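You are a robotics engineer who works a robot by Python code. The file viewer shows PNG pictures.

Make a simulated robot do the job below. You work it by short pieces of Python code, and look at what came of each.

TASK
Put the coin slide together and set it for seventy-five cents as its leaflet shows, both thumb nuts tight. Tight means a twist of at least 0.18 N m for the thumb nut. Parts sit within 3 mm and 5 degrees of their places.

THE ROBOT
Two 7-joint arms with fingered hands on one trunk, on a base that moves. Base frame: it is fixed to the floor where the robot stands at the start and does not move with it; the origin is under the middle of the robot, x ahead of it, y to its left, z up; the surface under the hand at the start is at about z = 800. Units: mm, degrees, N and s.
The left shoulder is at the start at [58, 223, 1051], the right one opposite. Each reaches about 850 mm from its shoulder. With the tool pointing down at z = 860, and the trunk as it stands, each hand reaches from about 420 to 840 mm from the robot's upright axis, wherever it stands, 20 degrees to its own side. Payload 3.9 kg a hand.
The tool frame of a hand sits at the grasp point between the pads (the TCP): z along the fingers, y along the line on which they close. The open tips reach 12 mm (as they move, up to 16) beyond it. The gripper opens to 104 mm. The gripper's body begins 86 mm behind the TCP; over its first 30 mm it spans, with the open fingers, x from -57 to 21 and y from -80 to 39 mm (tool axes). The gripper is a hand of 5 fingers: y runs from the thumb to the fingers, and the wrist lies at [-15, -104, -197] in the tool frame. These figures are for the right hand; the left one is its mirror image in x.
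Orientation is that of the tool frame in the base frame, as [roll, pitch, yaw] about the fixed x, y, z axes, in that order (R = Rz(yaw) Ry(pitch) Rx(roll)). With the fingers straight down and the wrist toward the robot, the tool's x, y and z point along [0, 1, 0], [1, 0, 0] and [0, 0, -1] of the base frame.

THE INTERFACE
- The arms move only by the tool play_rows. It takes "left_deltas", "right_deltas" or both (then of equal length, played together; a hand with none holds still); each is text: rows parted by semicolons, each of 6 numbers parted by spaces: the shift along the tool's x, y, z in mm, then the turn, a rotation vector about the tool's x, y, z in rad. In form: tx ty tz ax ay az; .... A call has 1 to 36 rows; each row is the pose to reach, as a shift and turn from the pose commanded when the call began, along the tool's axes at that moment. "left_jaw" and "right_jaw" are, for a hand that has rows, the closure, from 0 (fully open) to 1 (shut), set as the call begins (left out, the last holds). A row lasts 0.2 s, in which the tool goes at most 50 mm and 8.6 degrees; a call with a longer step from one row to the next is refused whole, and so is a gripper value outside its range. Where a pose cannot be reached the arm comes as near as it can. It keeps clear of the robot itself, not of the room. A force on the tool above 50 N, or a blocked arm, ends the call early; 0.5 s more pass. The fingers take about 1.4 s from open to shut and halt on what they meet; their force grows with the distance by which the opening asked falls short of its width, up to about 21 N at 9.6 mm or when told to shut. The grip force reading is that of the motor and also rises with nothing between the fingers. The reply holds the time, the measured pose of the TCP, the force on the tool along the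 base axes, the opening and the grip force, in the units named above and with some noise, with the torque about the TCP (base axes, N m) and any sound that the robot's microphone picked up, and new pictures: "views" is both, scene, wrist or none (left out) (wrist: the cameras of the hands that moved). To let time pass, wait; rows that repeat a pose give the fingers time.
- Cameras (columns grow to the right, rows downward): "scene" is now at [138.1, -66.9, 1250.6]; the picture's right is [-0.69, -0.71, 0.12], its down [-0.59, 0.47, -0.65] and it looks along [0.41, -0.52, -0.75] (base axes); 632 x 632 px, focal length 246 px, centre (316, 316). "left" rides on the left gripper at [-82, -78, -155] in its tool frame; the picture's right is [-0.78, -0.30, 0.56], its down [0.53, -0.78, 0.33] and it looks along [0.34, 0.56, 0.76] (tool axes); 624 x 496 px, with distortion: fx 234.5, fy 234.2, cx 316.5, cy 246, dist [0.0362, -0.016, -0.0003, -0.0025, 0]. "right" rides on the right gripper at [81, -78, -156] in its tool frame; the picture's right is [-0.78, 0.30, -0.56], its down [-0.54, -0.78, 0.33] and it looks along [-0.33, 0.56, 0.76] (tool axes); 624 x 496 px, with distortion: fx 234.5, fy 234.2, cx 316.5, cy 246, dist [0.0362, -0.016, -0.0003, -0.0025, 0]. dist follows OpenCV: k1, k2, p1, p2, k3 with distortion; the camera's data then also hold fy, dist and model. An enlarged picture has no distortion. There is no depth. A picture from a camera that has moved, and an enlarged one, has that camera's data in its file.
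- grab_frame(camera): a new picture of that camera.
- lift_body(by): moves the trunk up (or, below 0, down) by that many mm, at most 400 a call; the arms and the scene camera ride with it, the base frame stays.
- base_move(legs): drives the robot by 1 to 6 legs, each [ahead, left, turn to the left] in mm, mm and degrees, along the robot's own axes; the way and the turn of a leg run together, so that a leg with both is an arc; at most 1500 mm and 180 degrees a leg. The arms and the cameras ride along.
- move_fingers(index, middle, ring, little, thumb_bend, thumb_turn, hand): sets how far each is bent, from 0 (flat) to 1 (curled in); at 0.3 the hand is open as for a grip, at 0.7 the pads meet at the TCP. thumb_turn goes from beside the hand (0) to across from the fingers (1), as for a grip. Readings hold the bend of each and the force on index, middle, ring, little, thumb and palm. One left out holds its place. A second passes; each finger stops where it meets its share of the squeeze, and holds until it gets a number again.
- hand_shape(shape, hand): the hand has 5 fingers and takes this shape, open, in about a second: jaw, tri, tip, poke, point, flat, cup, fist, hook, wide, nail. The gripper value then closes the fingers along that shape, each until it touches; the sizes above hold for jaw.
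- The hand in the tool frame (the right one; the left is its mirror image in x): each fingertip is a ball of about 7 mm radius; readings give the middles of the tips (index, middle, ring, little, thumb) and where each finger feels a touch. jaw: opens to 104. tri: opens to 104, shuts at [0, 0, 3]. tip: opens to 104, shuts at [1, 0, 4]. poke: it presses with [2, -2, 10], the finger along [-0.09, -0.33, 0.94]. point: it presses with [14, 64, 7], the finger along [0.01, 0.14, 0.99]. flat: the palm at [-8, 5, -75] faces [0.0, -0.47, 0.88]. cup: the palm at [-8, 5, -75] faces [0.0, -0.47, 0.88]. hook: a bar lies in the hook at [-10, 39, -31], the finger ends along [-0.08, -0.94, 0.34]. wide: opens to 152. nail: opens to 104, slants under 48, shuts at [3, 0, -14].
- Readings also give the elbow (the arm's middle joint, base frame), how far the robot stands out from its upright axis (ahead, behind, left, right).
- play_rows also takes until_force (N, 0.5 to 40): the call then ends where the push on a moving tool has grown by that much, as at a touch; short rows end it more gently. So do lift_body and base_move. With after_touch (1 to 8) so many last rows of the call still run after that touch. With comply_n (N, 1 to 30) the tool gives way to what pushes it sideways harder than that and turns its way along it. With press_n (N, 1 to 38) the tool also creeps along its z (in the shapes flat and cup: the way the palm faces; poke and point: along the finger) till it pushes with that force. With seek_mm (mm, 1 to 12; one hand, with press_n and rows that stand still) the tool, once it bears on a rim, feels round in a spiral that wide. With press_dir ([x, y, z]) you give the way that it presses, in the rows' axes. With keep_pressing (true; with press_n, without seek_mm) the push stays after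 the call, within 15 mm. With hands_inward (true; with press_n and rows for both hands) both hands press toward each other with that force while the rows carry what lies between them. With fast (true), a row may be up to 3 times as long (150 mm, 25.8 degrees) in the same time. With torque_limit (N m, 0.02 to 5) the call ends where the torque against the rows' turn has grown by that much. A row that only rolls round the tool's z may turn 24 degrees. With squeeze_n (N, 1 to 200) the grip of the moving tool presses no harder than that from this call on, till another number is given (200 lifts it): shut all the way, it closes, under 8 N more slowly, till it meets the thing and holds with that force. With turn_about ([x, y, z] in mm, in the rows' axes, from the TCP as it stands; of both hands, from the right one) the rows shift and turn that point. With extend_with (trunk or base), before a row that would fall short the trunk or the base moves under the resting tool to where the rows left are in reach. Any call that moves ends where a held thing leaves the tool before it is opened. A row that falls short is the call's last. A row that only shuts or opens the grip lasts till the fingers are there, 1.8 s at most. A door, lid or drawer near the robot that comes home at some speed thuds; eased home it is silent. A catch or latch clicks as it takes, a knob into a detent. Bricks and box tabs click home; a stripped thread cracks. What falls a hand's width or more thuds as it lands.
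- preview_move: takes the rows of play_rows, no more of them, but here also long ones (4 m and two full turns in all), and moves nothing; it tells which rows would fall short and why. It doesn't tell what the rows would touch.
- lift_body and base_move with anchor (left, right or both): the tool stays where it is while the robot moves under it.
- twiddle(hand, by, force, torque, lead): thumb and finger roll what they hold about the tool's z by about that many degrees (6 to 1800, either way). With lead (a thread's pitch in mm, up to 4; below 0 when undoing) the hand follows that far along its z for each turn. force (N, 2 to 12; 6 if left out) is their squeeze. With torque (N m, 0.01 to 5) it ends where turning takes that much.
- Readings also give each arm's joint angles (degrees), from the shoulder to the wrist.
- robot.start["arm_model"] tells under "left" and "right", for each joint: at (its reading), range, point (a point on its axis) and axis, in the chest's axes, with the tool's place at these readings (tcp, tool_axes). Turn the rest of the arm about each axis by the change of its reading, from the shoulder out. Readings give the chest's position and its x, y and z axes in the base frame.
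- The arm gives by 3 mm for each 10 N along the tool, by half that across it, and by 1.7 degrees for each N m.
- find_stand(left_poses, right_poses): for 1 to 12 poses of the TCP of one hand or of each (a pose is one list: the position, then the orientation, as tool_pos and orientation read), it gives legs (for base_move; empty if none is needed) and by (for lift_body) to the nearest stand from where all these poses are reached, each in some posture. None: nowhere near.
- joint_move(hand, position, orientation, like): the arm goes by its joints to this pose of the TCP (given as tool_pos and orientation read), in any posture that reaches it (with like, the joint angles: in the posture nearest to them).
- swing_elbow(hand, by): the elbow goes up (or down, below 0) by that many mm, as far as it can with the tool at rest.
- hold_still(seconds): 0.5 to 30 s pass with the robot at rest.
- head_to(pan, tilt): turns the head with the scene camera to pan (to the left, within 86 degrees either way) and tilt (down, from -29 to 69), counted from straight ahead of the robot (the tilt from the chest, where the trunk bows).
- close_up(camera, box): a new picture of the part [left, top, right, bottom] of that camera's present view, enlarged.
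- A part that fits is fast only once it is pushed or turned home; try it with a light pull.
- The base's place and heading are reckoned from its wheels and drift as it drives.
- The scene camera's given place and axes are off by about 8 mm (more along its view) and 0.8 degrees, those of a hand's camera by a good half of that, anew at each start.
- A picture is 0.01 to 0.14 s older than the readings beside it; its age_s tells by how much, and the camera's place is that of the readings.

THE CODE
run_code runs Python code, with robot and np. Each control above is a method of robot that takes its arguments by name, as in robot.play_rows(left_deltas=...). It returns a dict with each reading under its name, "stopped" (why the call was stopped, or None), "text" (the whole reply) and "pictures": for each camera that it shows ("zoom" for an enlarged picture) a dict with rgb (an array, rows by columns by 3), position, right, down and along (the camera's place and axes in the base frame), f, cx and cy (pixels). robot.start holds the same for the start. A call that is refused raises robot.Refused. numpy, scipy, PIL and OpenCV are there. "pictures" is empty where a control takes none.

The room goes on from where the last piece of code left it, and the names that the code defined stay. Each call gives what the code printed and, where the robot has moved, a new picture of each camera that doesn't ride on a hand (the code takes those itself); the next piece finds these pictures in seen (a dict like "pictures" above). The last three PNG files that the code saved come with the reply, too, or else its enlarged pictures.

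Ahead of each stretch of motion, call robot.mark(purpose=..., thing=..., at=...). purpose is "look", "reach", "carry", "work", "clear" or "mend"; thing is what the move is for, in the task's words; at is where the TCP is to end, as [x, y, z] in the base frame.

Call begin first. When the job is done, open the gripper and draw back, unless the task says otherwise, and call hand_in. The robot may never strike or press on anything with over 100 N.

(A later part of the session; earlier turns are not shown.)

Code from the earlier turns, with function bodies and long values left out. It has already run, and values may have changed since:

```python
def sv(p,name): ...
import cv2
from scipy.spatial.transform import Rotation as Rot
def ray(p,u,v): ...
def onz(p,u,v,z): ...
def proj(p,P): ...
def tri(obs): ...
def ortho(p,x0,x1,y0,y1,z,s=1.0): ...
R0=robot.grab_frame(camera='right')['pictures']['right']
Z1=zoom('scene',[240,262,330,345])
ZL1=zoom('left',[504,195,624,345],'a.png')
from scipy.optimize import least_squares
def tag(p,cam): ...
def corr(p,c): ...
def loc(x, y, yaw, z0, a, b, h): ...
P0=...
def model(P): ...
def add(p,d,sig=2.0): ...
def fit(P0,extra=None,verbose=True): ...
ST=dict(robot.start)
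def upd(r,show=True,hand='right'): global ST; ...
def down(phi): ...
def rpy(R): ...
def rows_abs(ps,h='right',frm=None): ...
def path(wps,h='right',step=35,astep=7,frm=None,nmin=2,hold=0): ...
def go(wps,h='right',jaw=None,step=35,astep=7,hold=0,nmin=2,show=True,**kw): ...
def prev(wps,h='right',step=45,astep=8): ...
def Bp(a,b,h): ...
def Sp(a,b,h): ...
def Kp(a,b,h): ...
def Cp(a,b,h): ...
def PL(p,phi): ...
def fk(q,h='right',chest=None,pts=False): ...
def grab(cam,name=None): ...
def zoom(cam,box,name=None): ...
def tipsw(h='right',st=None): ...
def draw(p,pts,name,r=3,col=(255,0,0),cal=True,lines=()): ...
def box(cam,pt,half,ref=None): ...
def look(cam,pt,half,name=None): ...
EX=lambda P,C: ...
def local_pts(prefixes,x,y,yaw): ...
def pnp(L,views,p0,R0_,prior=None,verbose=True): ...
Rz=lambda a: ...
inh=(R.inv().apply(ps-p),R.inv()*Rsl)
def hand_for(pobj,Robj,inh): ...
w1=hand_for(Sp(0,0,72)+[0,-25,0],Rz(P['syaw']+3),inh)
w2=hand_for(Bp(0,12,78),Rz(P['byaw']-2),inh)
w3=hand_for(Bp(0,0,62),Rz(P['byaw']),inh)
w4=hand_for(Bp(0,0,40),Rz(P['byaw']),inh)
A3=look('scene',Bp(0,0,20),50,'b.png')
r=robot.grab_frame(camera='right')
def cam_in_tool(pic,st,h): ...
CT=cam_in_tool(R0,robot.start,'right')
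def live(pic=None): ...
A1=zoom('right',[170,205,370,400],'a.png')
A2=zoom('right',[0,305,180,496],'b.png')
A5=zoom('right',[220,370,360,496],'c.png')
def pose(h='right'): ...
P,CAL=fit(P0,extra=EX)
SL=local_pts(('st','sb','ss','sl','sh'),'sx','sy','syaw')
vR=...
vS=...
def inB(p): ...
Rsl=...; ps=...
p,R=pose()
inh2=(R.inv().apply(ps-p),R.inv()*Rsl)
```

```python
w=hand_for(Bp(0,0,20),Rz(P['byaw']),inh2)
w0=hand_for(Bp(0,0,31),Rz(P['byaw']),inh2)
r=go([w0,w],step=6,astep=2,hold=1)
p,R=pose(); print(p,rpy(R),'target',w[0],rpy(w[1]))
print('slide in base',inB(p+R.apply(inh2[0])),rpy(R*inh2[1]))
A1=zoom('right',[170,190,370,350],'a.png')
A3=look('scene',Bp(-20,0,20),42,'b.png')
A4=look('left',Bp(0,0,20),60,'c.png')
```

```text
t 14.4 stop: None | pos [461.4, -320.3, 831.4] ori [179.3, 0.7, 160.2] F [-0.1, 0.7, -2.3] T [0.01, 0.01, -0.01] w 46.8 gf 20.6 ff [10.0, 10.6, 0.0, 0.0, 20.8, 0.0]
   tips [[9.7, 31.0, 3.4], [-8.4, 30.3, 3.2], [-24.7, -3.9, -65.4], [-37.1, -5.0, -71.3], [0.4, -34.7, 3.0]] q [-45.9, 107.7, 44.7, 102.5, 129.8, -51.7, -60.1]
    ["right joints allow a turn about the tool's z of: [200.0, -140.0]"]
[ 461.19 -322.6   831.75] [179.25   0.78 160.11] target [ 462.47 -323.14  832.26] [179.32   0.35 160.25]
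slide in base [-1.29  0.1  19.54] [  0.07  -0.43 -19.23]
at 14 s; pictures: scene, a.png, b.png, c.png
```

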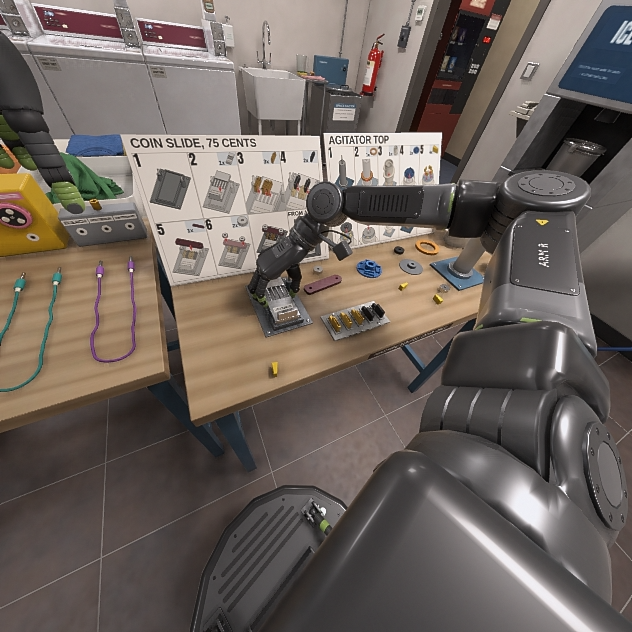

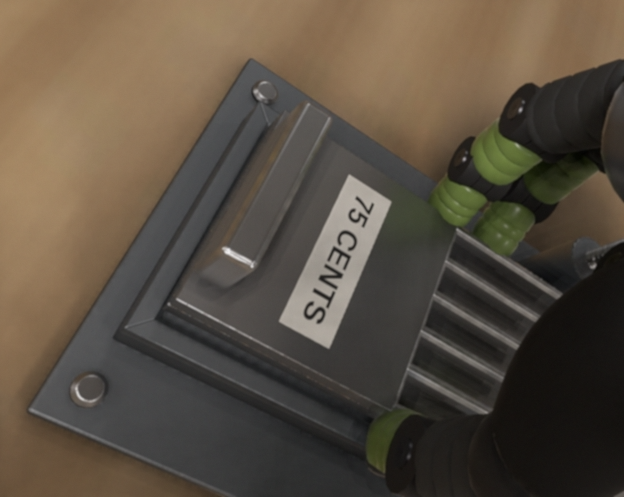

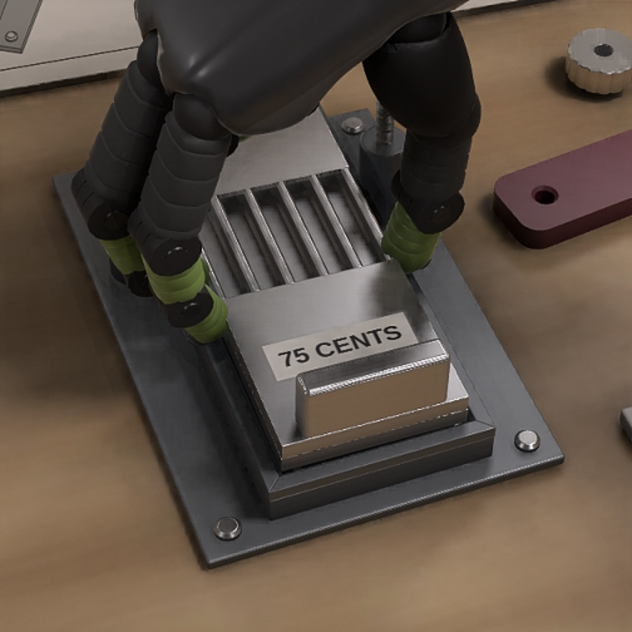

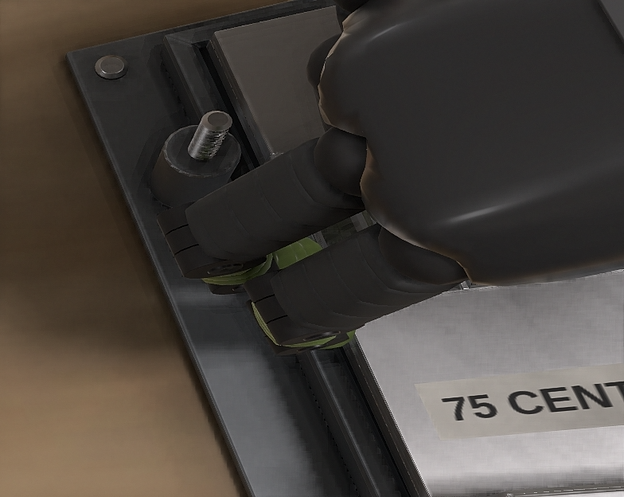

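```python
import time
for i in range(3):
    p,R=pose(); print(p,rpy(R),'slide in base',inB(p+R.apply(inh2[0])),rpy(R*inh2[1]))
A1=zoom('right',[170,190,370,350])
m=model(P)
pts=[m[k] for k in m if k[:2] in('bp','bs','br')]+[p+R.apply(inh2[0])+(R*inh2[1]).apply(v) for v in SL.values()]
draw(A1,pts,'a.png')
```

```text
[ 461.19 -322.6   831.75] [179.25   0.78 160.11] slide in base [-1.29  0.1  19.54] [  0.07  -0.43 -19.23]
[ 461.19 -322.6   831.75] [179.25   0.78 160.11] slide in base [-1.29  0.1  19.54] [  0.07  -0.43 -19.23]
[ 461.19 -322.6   831.75] [179.25   0.78 160.11] slide in base [-1.29  0.1  19.54] [  0.07  -0.43 -19.23]
at 14 s; pictures: a.png
```

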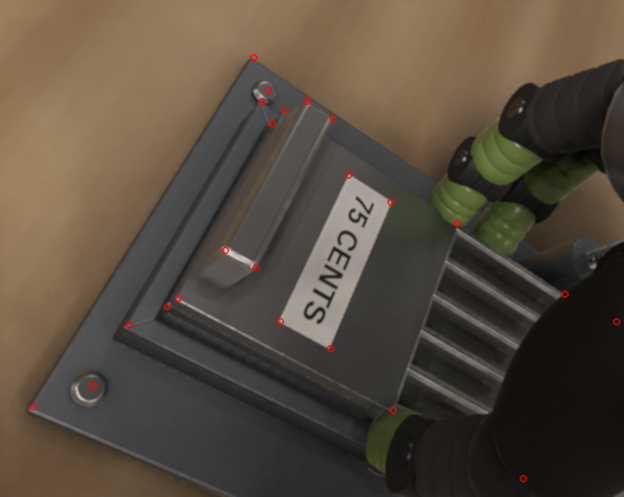

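```python
w0=hand_for(Bp(0,0,17.5),Rz(P['byaw']),inh2)
w=hand_for(Bp(0,0,9),Rz(P['byaw']),inh2)
r=go([w0,w],step=1.5,astep=1,until_force=4.5)
p,R=pose(); print(p,rpy(R),'slide in base',inB(p+R.apply(inh2[0])),rpy(R*inh2[1]))
A1=zoom('right',[170,190,370,350],'a.png')
A3=look('scene',Bp(-20,0,20),42,'b.png')
A4=look('left',Bp(0,0,20),60,'c.png')
```

```text
t 16.1 stop: stopped in row 6 (right hand): the force on the tool changed by as much as was asked; the commanded pose now lies on the row's line, as far along as the tool got | pos [463.1, -320.3, 829.5] ori [179.3, 0.0, 160.2] F [-1.3, 0.2, -1.0] T [0.07, -0.05, 0.03] w 46.9 gf 20.5 ff [10.1, 12.2, 0.0, 0.0, 20.5, 0.0]
   tips [[9.7, 31.0, 3.4], [-8.3, 30.2, 3.9], [-24.7, -3.9, -65.4], [-37.1, -5.0, -71.3], [0.8, -36.6, 3.1]] q [-46.7, 108.6, 44.8, 101.3, 131.0, -52.0, -60.8]
    ["right joints allow a turn about the tool's z of: [200.0, -140.0]", "stopped in row 6 (right hand): the force on the tool changed by as much as was asked; the commanded pose now lies on the row's line, as far along as the tool got"]
[ 463.67 -321.54  830.22] [179.31   0.13 160.12] slide in base [ 0.56  1.9  17.93] [  0.01   0.22 -19.22]
at 16 s; pictures: scene, a.png, b.png, c.png
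```

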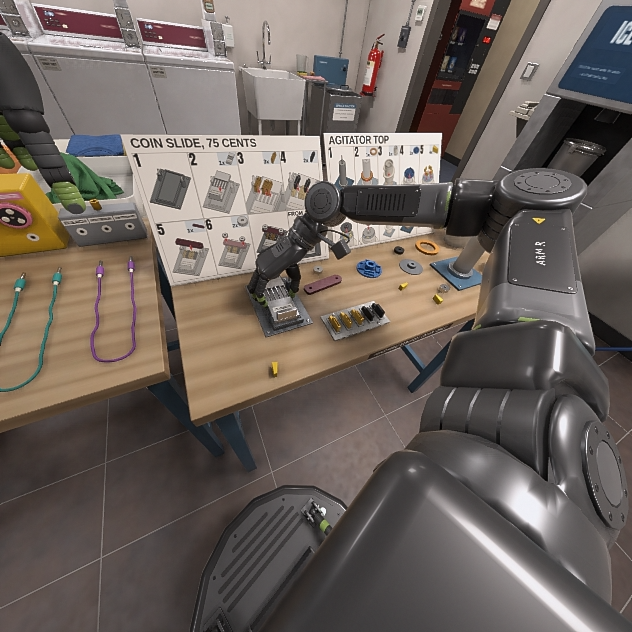

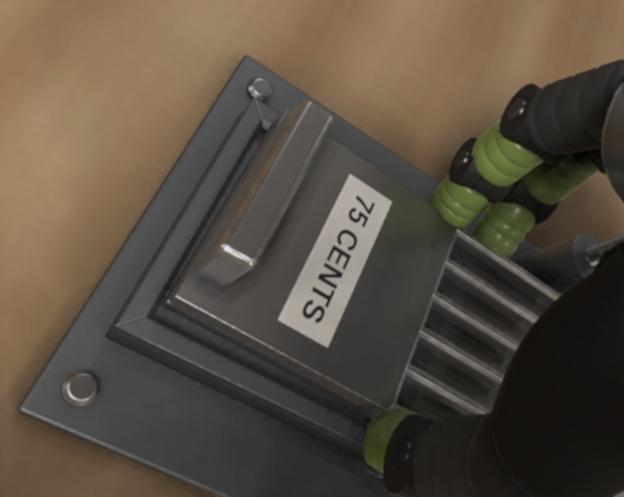

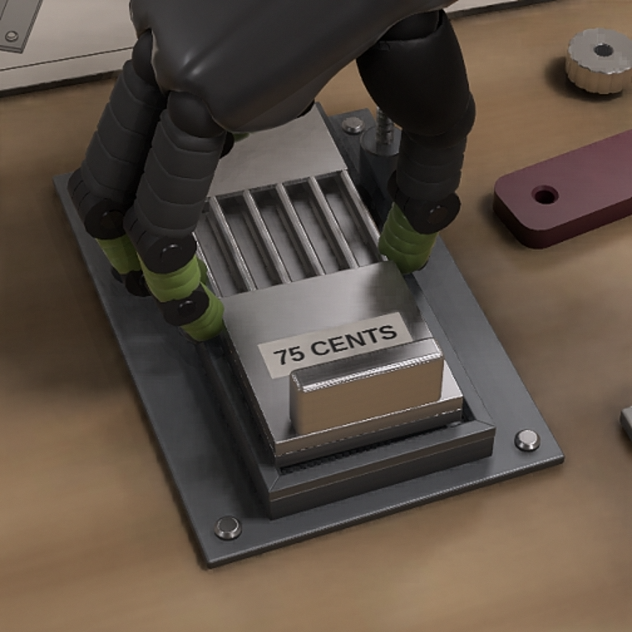

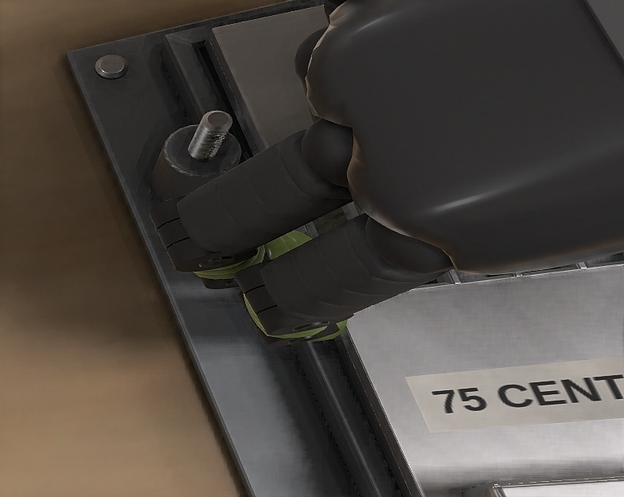

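```python
p,R=pose()
d=Rz(P['byaw']).apply([-0.5,-1.8,0])
ps=[(p+d*0.6,R),(p+d,R)]+[(p+d,R)]*5
r=upd(robot.play_rows(right_deltas=rows_abs(ps),press_n=4))
p,R=pose(); print(p,rpy(R),'slide in base',inB(p+R.apply(inh2[0])),rpy(R*inh2[1]))
A1=zoom('right',[170,190,370,350],'a.png')
A3=look('scene',Bp(-20,0,20),42,'b.png')
A4=look('left',Bp(0,0,20),60,'c.png')
```

```text
t 17.8 stop: None | pos [461.7, -321.6, 829.5] ori [179.2, 0.0, 160.1] F [1.3, -0.1, 1.3] T [0.09, -0.04, -0.06] w 46.8 gf 20.8 ff [12.7, 12.7, 0.0, 0.0, 21.1, 0.0]
   tips [[8.2, 31.7, 4.3], [-9.6, 30.5, 3.6], [-24.7, -3.9, -65.4], [-37.1, -5.0, -71.3], [0.4, -34.6, 2.8]] q [-46.5, 108.2, 44.7, 101.5, 130.8, -52.1, -60.8]
    ["right joints allow a turn about the tool's z of: [200.0, -140.0]"]
[ 463.67 -323.01  830.6 ] [179.23   0.11 160.01] slide in base [ 1.04  0.51 18.31] [  0.09   0.24 -19.33]
at 18 s; pictures: scene, a.png, b.png, c.png
```

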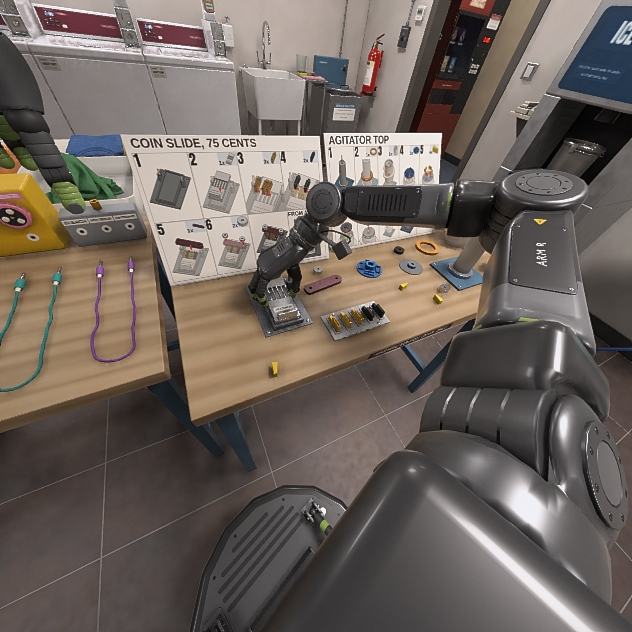

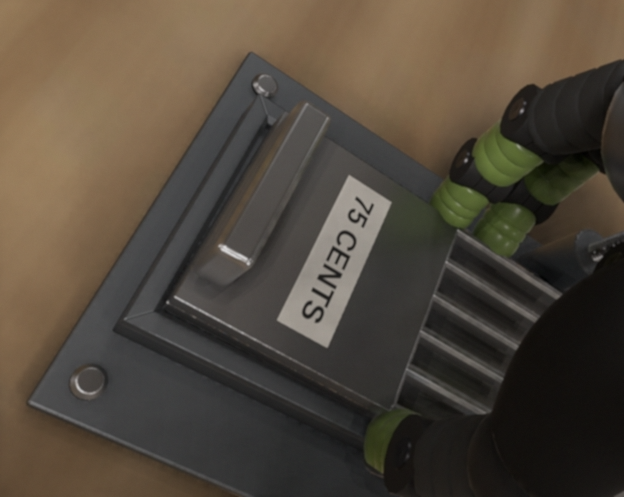

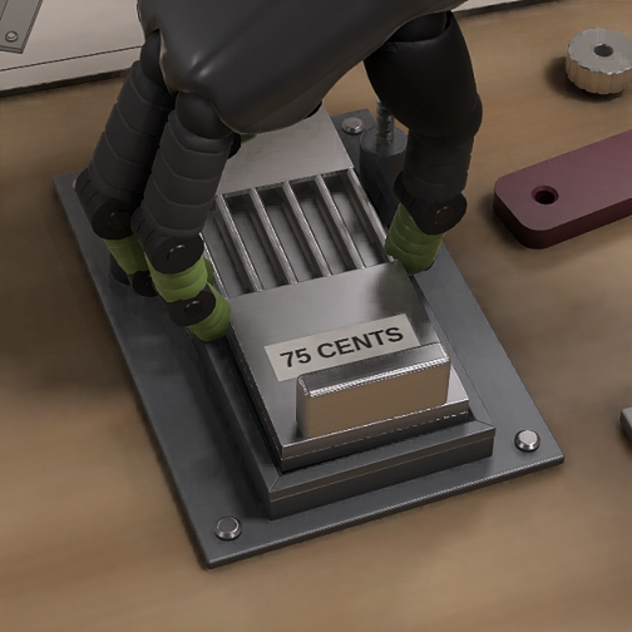

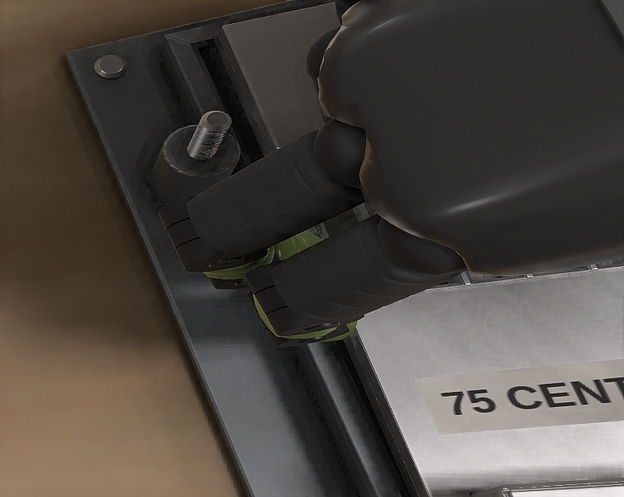

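```python
def rel(L,views,p0,R0_,prior=None,campri=(1,1,1,.15,.15,.15),M=None):
    """views: (pic, static points, object points); each view gets its own small pose correction"""
    m=M or model(P); qs=[corr(v[0],CAL[v[0]['cam']]) for v in views]
    def res(x):
        R=Rot.from_rotvec(np.radians(x[3:6]))*R0_; r=[]
        for i,(q,v) in enumerate(zip(qs,views)):
            c=x[6+6*i:12+6*i]; q=corr(q,c); r+=list(c/np.array(campri))
            s=v[3] if len(v)>3 else 2
            if v[1]: r+=list((proj(q,[m[k] for k in v[1]])-np.array(list(v[1].values()))).ravel()/s)
            if v[2]: r+=list((proj(q,[p0+x[:3]+R.apply(L[k]) for k in v[2]])-np.array(list(v[2].values()))).ravel()/s)
        if prior is not None: r+=list(x[:6]/np.array(prior))
        return np.array(r)
    s=least_squares(res,np.zeros(6+6*len(views)),loss='soft_l1',f_scale=2)
    sd=np.sqrt(np.diag(np.linalg.pinv(s.jac.T@s.jac)))
    p=p0+s.x[:3]; R=Rot.from_rotvec(np.radians(s.x[3:6]))*R0_
    print('in base',inB(p),'rpy',rpy(Rz(-P['byaw'])*R),'sd',sd[:6],'rms',np.sqrt(np.mean(s.fun**2)).round(2),'cams',s.x[6:].reshape(-1,6).round(1).tolist())
    return p,R,[corr(q,s.x[6+6*i:12+6*i]) for i,q in enumerate(qs)]
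vR=(A1,dict(bpNL=(250,51),bpNR=(28,403),bsNL=(265,84),bsNR=(89,381),brNL=(258,95),brNR=(125,319)),dict(stNR=(173,298),sbNR=(163,307),ssNL=(456,229),ssNR=(394,408),slNL=(347,175),slFL=(391,202),slFR=(329,349),slNR=(277,321),shNL=(307,102),shFL=(330,118),shNR=(220,247),shFR=(253,265)))
vS=(A3,dict(bsNL=(228,527),bsNR=(527,439),bpNL=(208,567),bpNR=(565,458),brNL=(271,493),brNR=(494,426),bsFR=(353,125)),dict(stNL=(281,449),stNR=(468,400),ssNR=(399,259),ssFR=(351,168),ssNL=(226,299),slFL=(263,346),slFR=(406,314)))
vL=(A4,dict(bpFL=(68,52),bsFL=(110,67),studL=(218,122),brFL=(163,33)),dict(stFL=(223,25),slFL=(415,381),slNL=(440,433),ssNL=(358,317)),3)
_=rel(SL,[vR,vS,vL],Bp(0,0,17),Rz(P['byaw']))
```

```text
in base [ 0.28 -1.55 18.59] rpy [-0.35 -1.13 -1.2 ] sd [0.27 0.29 0.51 0.5  0.42 0.21] rms 0.97 cams [[-1.3, 0.4, -0.0, -0.1, -0.0, 0.1], [0.0, -0.1, 0.1, 0.0, -0.0, 0.0], [0.2, -0.2, 0.4, 0.0, 0.0, 0.0]]
at 18 s; pictures: none, as the robot has not moved
```

```python
_=rel(SL,[vR],Bp(0,0,17),Rz(P['byaw']))
_=rel(SL,[vR,vS],Bp(0,0,17),Rz(P['byaw']))
ps,Rsl,qs=rel(SL,[vR,vS,vL],Bp(0,0,17),Rz(P['byaw']))
m=model(P)
pts=[m[k] for k in m if k[:2] in('bp','bs','br')]+[ps+Rsl.apply(v) for v in SL.values()]
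def bright(p,g=0.6):
    q=dict(p); q['rgb']=(255*(p['rgb']/255.)**g).astype(np.uint8); return q
draw(bright(qs[2]),pts,'a.png',cal=False)
A5=look('scene',Bp(-70,0,18),22); sv(bright(A5),'b.png')
A6=look('right',Bp(-72,-28,18),35); sv(bright(A6),'c.png')
```

```text
in base [ 0.16 -1.63 18.71] rpy [-0.92 -0.76 -0.92] sd [0.52 0.61 1.15 0.67 0.63 0.36] rms 0.64 cams [[-1.0, 0.4, -0.0, -0.1, -0.1, 0.0]]
in base [ 0.47 -1.39 18.37] rpy [-0.32 -1.15 -1.18] sd [0.31 0.34 0.54 0.5  0.45 0.26] rms 0.72 cams [[-1.1, 0.4, -0.0, -0.1, -0.0, 0.1], [-0.0, -0.1, 0.1, 0.0, -0.0, 0.0]]
in base [ 0.28 -1.55 18.59] rpy [-0.35 -1.13 -1.2 ] sd [0.27 0.29 0.51 0.5  0.42 0.21] rms 0.97 cams [[-1.3, 0.4, -0.0, -0.1, -0.0, 0.1], [0.0, -0.1, 0.1, 0.0, -0.0, 0.0], [0.2, -0.2, 0.4, 0.0, 0.0, 0.0]]
at 18 s; pictures: a.png, b.png, c.png
```

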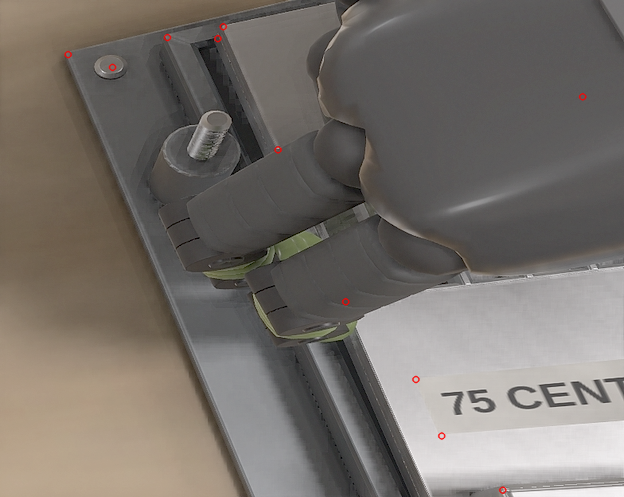

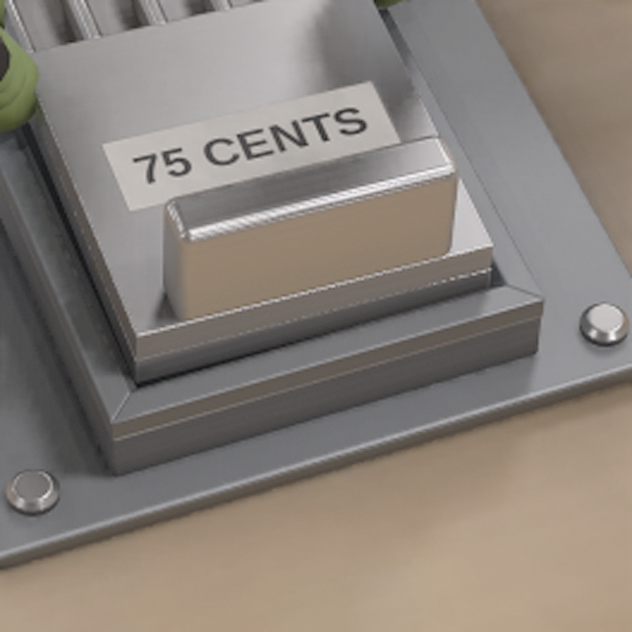

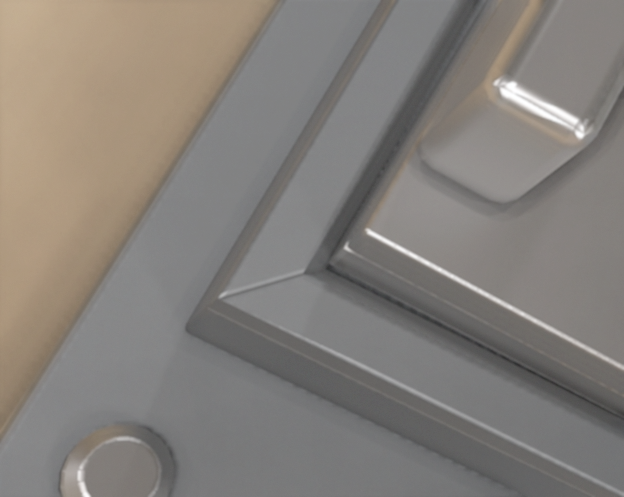

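```python
def nudge(da=0,db=0,dz=0,dyaw=0,n=2,hold=1,R=None,**kw):
    R=R or pose()[1]
    d=R.inv().apply(Rz(P['byaw']).apply([da,db,dz])); a=R.inv().apply([0,0,np.radians(dyaw)])
    rows=['%.2f %.2f %.2f %.4f %.4f %.4f'%(*(d*min(1,(i+1)/n)),*(a*min(1,(i+1)/n))) for i in range(n+hold)]
    return upd(robot.play_rows(right_deltas='; '.join(rows),**kw))
r=nudge(-0.3,1.2,0,1.1)
A1=zoom('right',[170,190,370,350],'a.png')
A3=look('scene',Bp(-20,0,20),42,'b.png')
A4=look('left',Bp(0,0,20),60); sv(bright(A4),'c.png')
```

```text
t 18.4 stop: None | pos [461.9, -321.4, 829.4] ori [179.1, 0.4, 161.1] F [0.6, 0.1, 3.2] T [0.17, -0.02, -0.11] w 46.8 gf 21.1 ff [14.4, 14.3, 0.0, 0.0, 22.0, 0.1]
   tips [[7.7, 29.8, 3.7], [-9.6, 30.5, 3.6], [-24.7, -3.9, -65.4], [-37.1, -5.0, -71.3], [1.3, -35.9, 3.5]] q [-46.8, 108.3, 45.0, 101.3, 131.2, -52.3, -62.3]
    ["right joints allow a turn about the tool's z of: [200.0, -140.0]"]
at 18 s; pictures: scene, a.png, b.png, c.png
```

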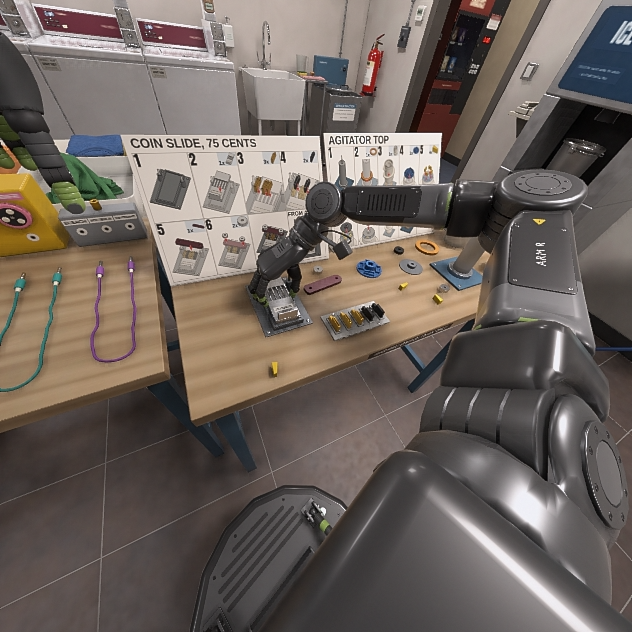

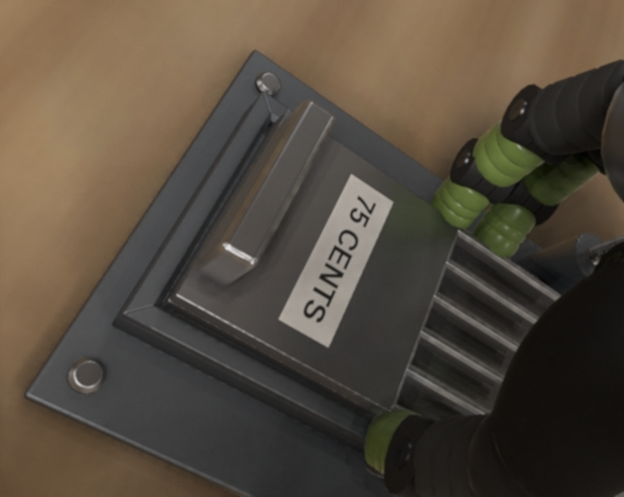

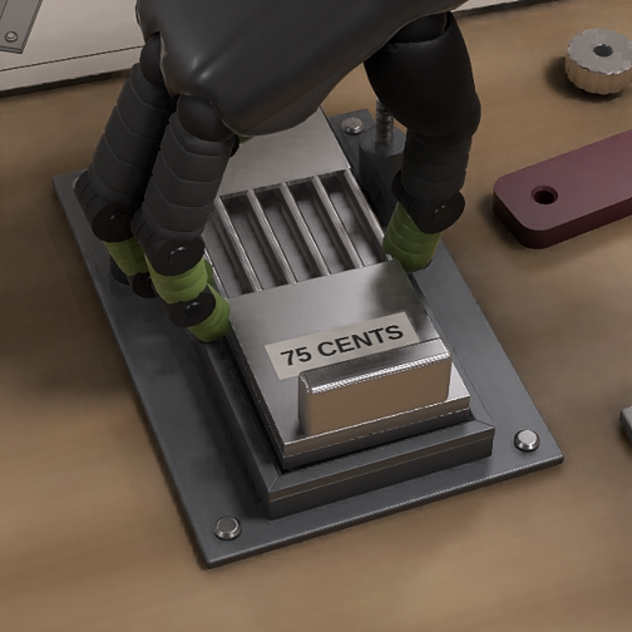

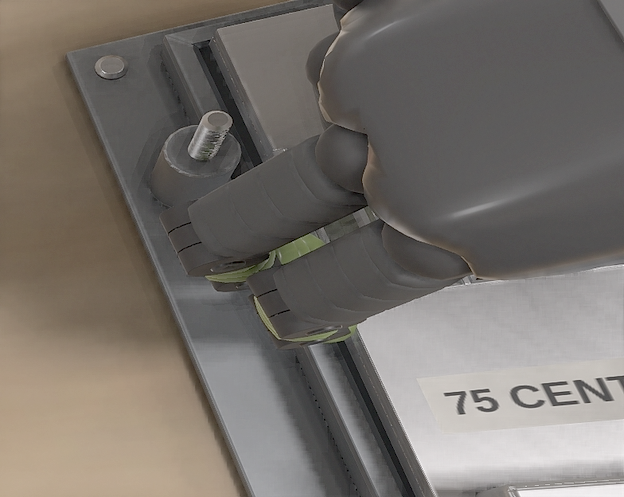

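```python
vR=(A1,dict(bpNL=(253,48),bpNR=(25,395),bsNL=(268,82),bsNR=(87,375),brNL=(260,93),brNR=(123,313)),dict(stNR=(175,295),sbNR=(165,304),ssNL=(458,229),ssNR=(394,408),slNL=(351,174),slFL=(394,201),slFR=(330,348),slNR=(279,319),shNL=(311,101),shFL=(334,117),shNR=(223,245),shFR=(256,263)))
vS=(A3,dict(bsNL=(228,527),bsNR=(527,439),bpNL=(208,567),bpNR=(565,458),brNL=(271,493),brNR=(494,426),bsFR=(353,125)),dict(stNL=(284,448),stNR=(470,398),ssNR=(399,259),ssFR=(349,169),ssNL=(227,299),slFL=(265,346),slFR=(407,313)))
vL=(A4,dict(bpFL=(68,52),bsFL=(110,67),studL=(218,122),brFL=(163,33)),dict(stFL=(218,28),slFL=(417,379),slNL=(443,430)),3)
ps,Rsl,qs=rel(SL,[vR,vS,vL],Bp(0,0,17),Rz(P['byaw']))
```

```text
in base [ 0.63 -1.27 18.38] rpy [ 0.05 -0.65 -0.61] sd [0.27 0.3  0.5  0.49 0.42 0.21] rms 0.7 cams [[-0.4, 0.2, -0.2, -0.0, 0.0, 0.1], [-0.1, -0.2, 0.0, 0.0, -0.0, 0.0], [0.1, 0.1, 0.2, 0.0, 0.0, 0.1]]
at 18 s; pictures: none, as the robot has not moved
```

```python
r=nudge(-0.4,1.2,1.0,0.5)
A1=zoom('right',[170,190,370,350],'a.png')
A3=look('scene',Bp(-20,0,20),42,'b.png')
A4=look('left',Bp(0,0,20),60); sv(bright(A4),'c.png')
```

```text
t 19.1 stop: None | pos [462.7, -321.5, 830.0] ori [179.1, 0.2, 161.8] F [1.0, -1.6, 1.6] T [0.09, -0.05, -0.06] w 46.3 gf 20.8 ff [10.5, 15.5, 0.1, 0.0, 22.2, 0.1]
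   tips [[7.7, 29.8, 3.7], [-9.6, 30.5, 3.6], [-24.7, -3.9, -65.4], [-37.1, -5.0, -71.3], [1.3, -35.9, 3.5]] q [-47.2, 108.6, 45.2, 100.8, 131.9, -52.9, -63.0]
    ["right joints allow a turn about the tool's z of: [200.0, -140.0]"]
at 19 s; pictures: scene, a.png, b.png, c.png
```

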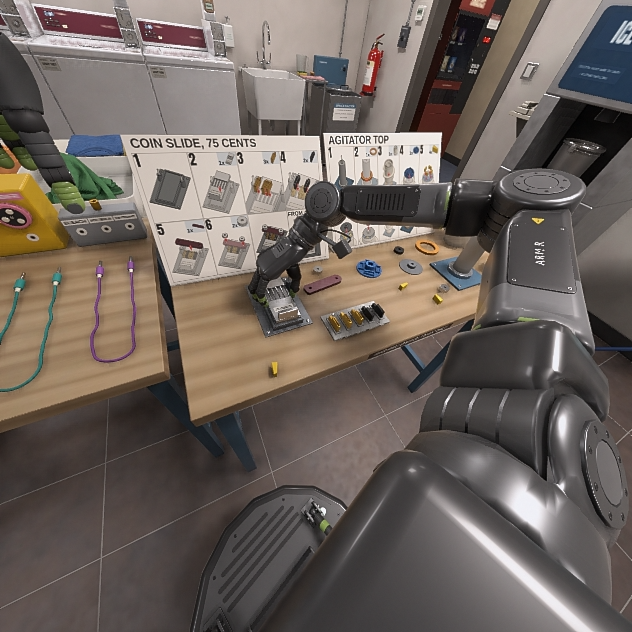

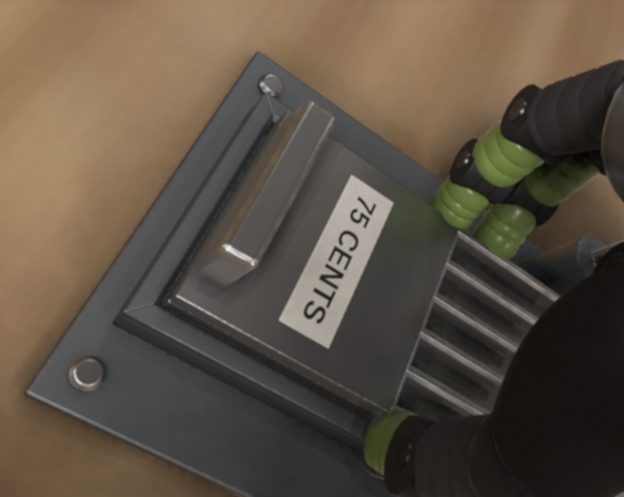

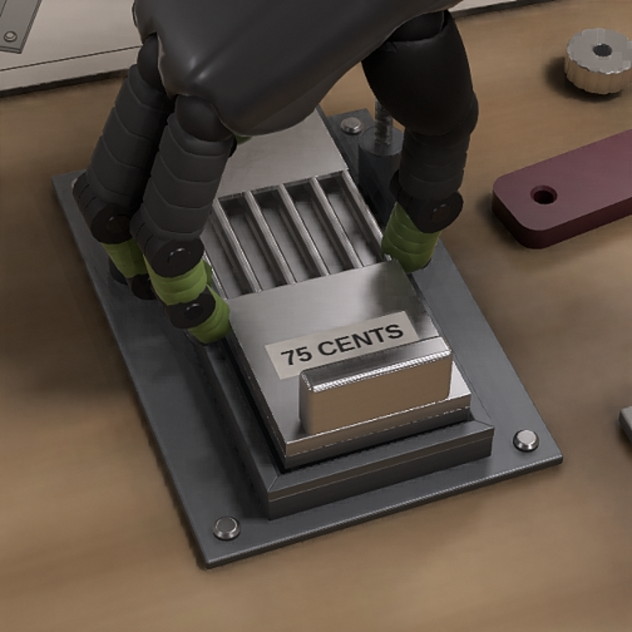

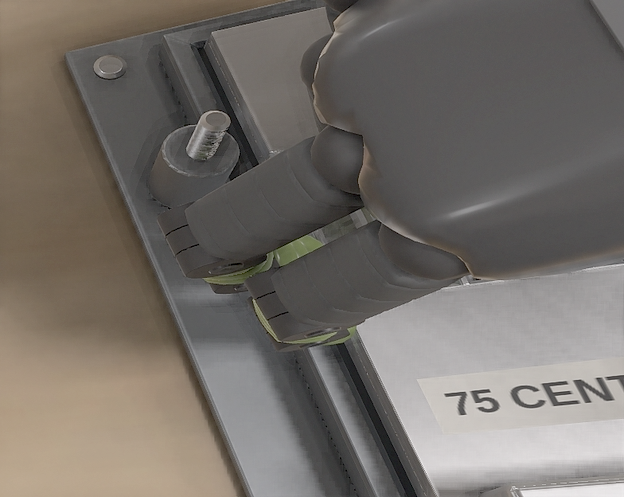

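```python
robot.mark(purpose='clear',thing='slide',at=[float(v) for v in Bp(-8,0,75)])
r=upd(robot.play_rows(right_deltas='0 0 -0.5 0 0 0; 0 0 -0.5 0 0 0; 0 0 -0.5 0 0 0; 0 0 -0.5 0 0 0; 0 0 -1 0 0 0; 0 0 -4 0 0 0; 0 0 -12 0 0 0; 0 0 -25 0 0 0; 0 0 -38 0 0 0; 0 0 -45 0 0 0',right_jaw=0.33))
A1=look('right',Bp(-20,0,20),90,'a.png')
A3=look('scene',Bp(0,0,20),42,'b.png')
A4=look('left',Bp(0,0,20),60); sv(bright(A4),'c.png')
```

```text
t 23.1 stop: None | pos [460.9, -319.6, 874.8] ori [179.0, 0.1, 161.8] F [-1.1, 0.0, 0.0] T [0.03, -0.02, 0.0] w 71.2 gf 0.1 ff [0.0, 0.0, 0.0, 0.1, 0.0, 0.1]
   tips [[8.4, 42.0, 3.4], [-9.3, 42.2, 4.8], [-25.0, -7.2, -56.0], [-36.8, -8.1, -62.2], [0.3, -43.3, 3.0]] q [-41.4, 108.4, 46.4, 100.9, 132.2, -58.5, -59.1]
    ["right joints allow a turn about the tool's z of: [200.0, -140.0]"]
at 23 s; pictures: scene, a.png, b.png, c.png
```

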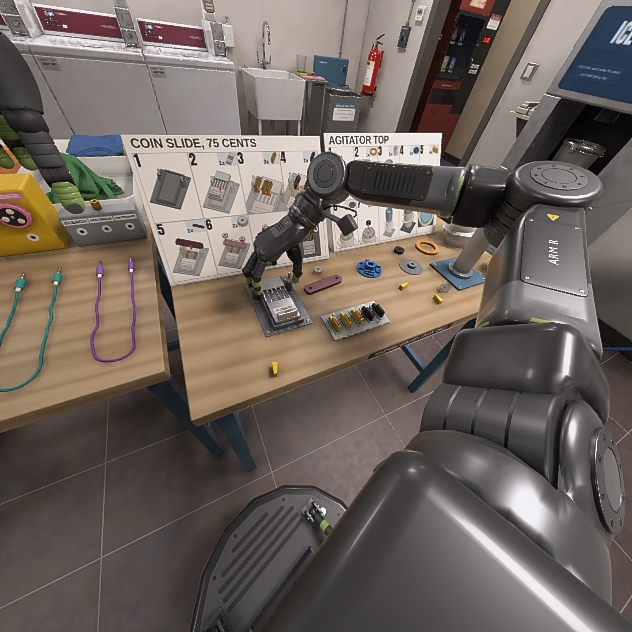

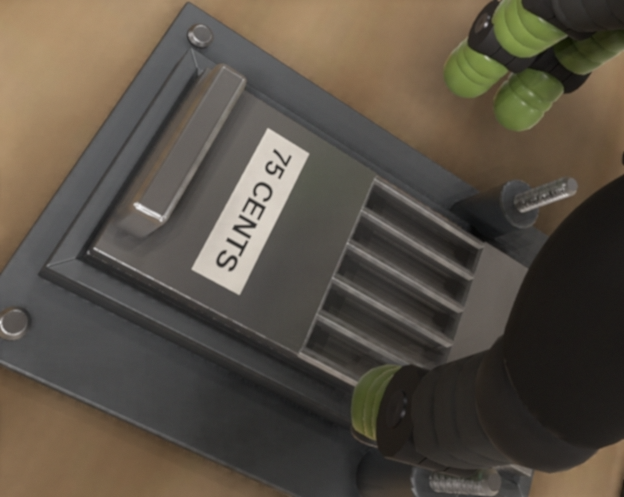

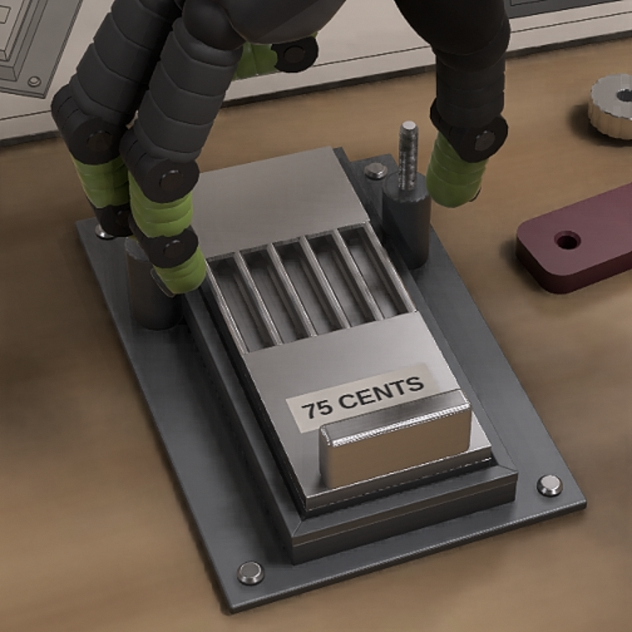

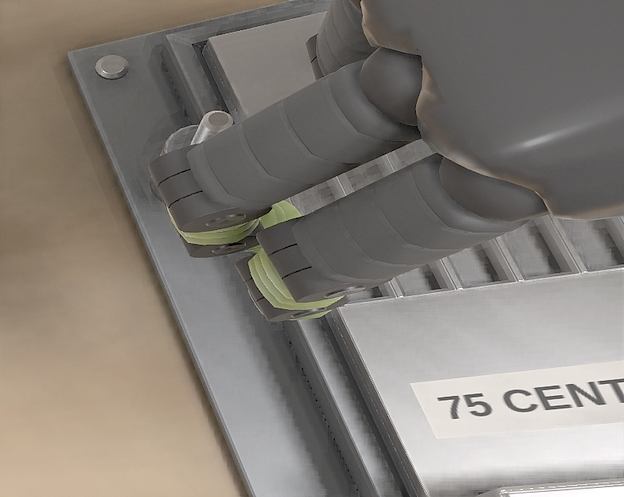

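```python
vR=(A1,dict(bpNL=(188,2),bsNL=(200,35),bsNR=(13,323),brNL=(192,48),brNR=(47,265),studL=(572,186),studR=(492,483)),dict(stNR=(93,248),ssNL=(375,179),ssNR=(300,355),ssFL=(485,244),slNL=(268,128),slFL=(309,153),slFR=(239,295),slNR=(191,268),shNL=(222,64),shFL=(246,79),shNR=(133,205),shFR=(163,220)))
vS=(A3,dict(bsNL=(251,572),bsNR=(550,485),bpNL=(231,611),bpNR=(586,503),brNL=(293,538),brNR=(517,471),bsFR=(376,170),studR=(409,125),bpFL=(77,221)),dict(stNL=(305,498),stNR=(491,446),stFR=(332,148),ssNR=(418,310),ssFR=(370,222),ssNL=(247,354),slFL=(286,399),slFR=(428,363)))
vL=(A4,dict(bpFL=(69,52),bsFL=(111,67),studL=(219,122),brFL=(165,33)),dict(stFL=(209,38),slFL=(410,384),slNL=(436,438),ssNL=(339,306)),3)
ps,Rsl,qs=rel(SL,[vR,vS,vL],Bp(0,0,14),Rz(P['byaw']))
A5=look('scene',Bp(-70,0,18),22); sv(bright(A5),'a.png')
A6=look('scene',Bp(60,0,18),22); sv(bright(A6),'b.png')
```

```text
in base [-0.36 -0.31 15.51] rpy [-0.45  0.36 -0.25] sd [0.27 0.25 0.44 0.47 0.35 0.18] rms 0.58 cams [[-0.0, 0.1, -0.7, 0.0, -0.1, -0.1], [0.1, -0.1, -0.0, -0.0, -0.0, -0.0], [0.1, 0.0, 0.0, -0.0, 0.0, 0.0]]
at 23 s; pictures: a.png, b.png
```

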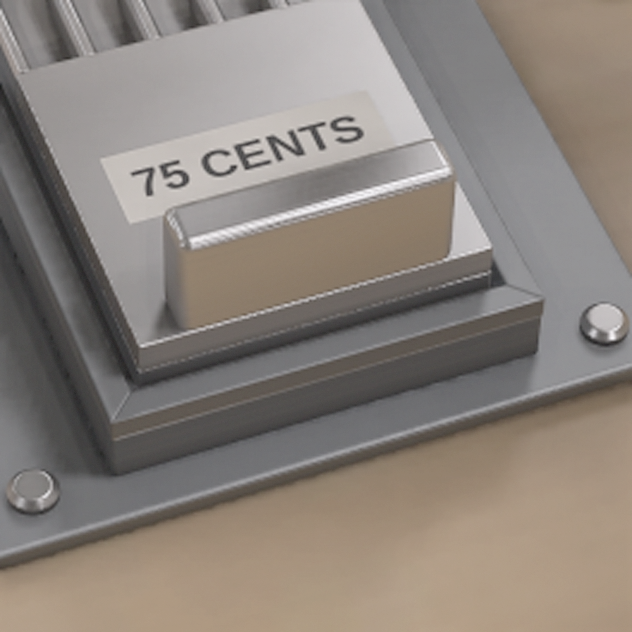

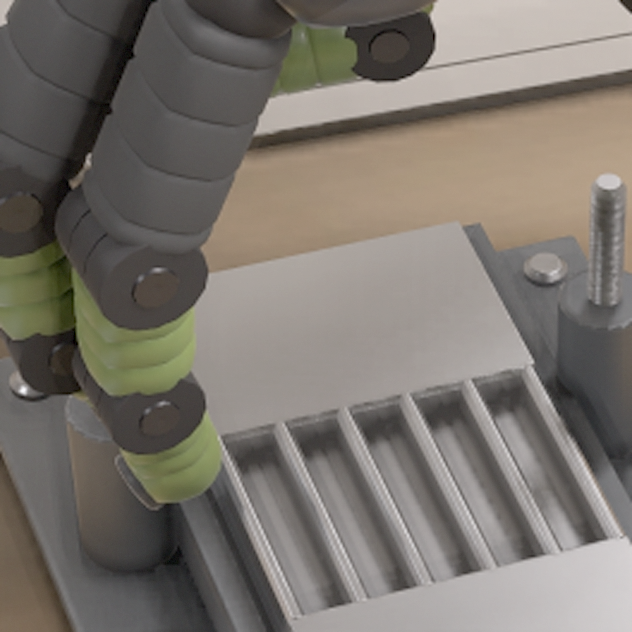

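```python
def crop(p,x0,y0,w,h,s=4):
    q=dict(p); im=p['rgb'][y0:y0+h,x0:x0+w]
    q['rgb']=cv2.resize(im,None,fx=s,fy=s,interpolation=cv2.INTER_CUBIC)
    q['f']=p['f']*s; q['cx']=(p['cx']-x0+0.5)*s-0.5; q['cy']=(p['cy']-y0+0.5)*s-0.5
    if 'fy' in p: q['fy']=p['fy']*s
    return q
c1=crop(Z1,200,100,180,160); c2=crop(ZL1,340,10,180,160)
def prof(c,name):
    ls=[]
    draw(bright(c),[Bp(76.4,-34.7,16.1),Bp(76.4,-34.7,3),Bp(70.6,-28.8,15.5),Bp(70.6,-28.8,12)],name,r=3)
prof(c1,'a.png'); prof(c2,'b.png')
```

```text
at 23 s; pictures: a.png, b.png
```

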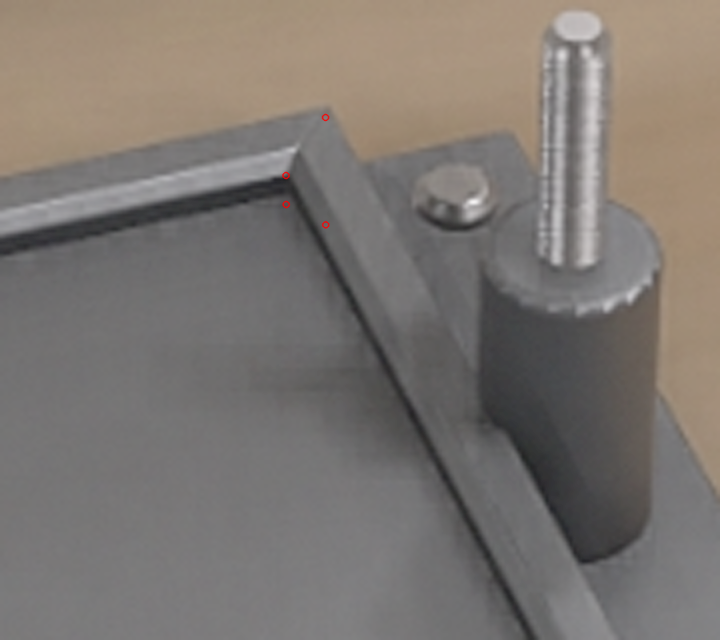

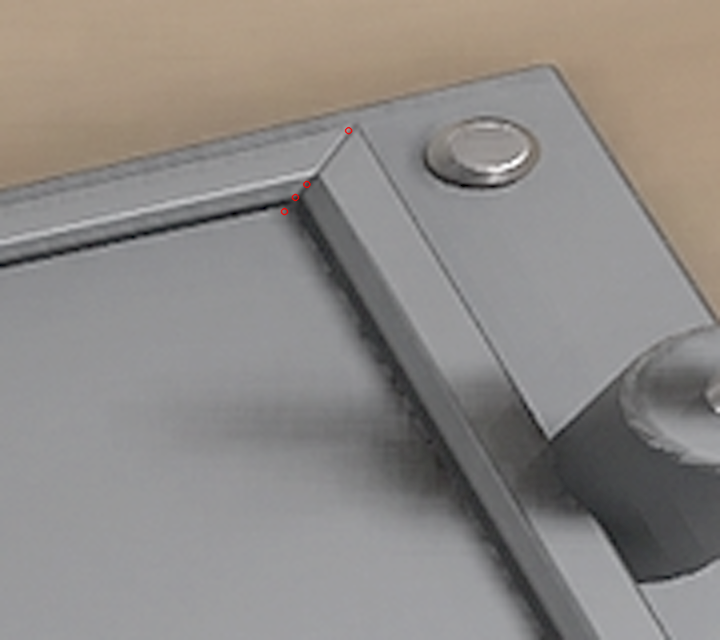

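```python
robot.mark(purpose='reach',thing='first brass insert',at=[float(v) for v in Kp(-6,60.4,28)])
r=upd(robot.lift_body(by=140,anchor='both'))
print(ST['chest position'],ST['chest axes'],ST['left_tool_pos'],ST['left_joint angles'],ST['right_elbow'])
r=upd(robot.hand_shape(shape='tip',hand='right'))
prev([(Bp(-60,-20,95),down(45)),(Kp(-6,60.4,70),down(P['ryaw'])),(Kp(-6,60.4,28),down(P['ryaw']))])
```

```text
t 25.9 stop: None | pos [461.6, -320.4, 872.8] ori [179.2, 0.1, 161.9] F [-0.1, -0.4, -0.2] T [-0.02, -0.01, -0.02] w 71.2 gf 0.1 ff [0.1, 0.0, 0.1, 0.0, 0.0, 0.1]
   tips [[8.4, 42.0, 3.4], [-9.3, 42.2, 4.8], [-25.0, -7.2, -56.0], [-36.8, -8.1, -62.2], [0.3, -43.3, 3.0]] q [-65.7, 126.1, 29.3, 86.9, 162.3, -38.1, -92.5]
[-21.2, -2.3, 1197.1] [[0.9997, 0.0001, -0.0264], [0.0, 1.0, 0.0021], [0.0264, -0.0021, 0.9996]] [497.1, -82.0, 1119.3] [94.1, 2.4, -71.2, 86.3, 53.8, -102.0, 74.2] [209.7, -478.7, 1258.2]
t 26.8 stop: None | pos [461.8, -320.1, 873.3] ori [179.2, 0.2, 161.9] F [-1.0, -0.4, 0.1] T [0.01, 0.02, -0.02] w 94.9 gf 0.0 ff [0.0, 0.1, 0.0, 0.0, 0.0, 0.0]
   tips [[1.0, 55.1, 4.2], [-9.1, -4.3, -43.5], [-25.0, -7.2, -56.0], [-36.8, -8.1, -62.2], [0.2, -59.7, 1.1]] q [-65.6, 126.1, 29.4, 87.0, 162.2, -38.1, -92.4]
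right hand would fall short: row 12, 13, 14 (row 12: joint 2, 5 at its end (1 is at the shoulder); short by 13.0 mm and 9.0 degrees; another posture of the arm reaches the last pose; with extend_with the robot looks for a place from which the rows are in reach)
right fingertips at the last pose, as now bent (base frame): [[379.0, -395.0, 825.0], [319.0, -384.0, 875.0], [311.0, -398.0, 884.0], [306.0, -409.0, 890.0], [269.0, -357.0, 827.0]]
at 27 s; pictures: scene
```

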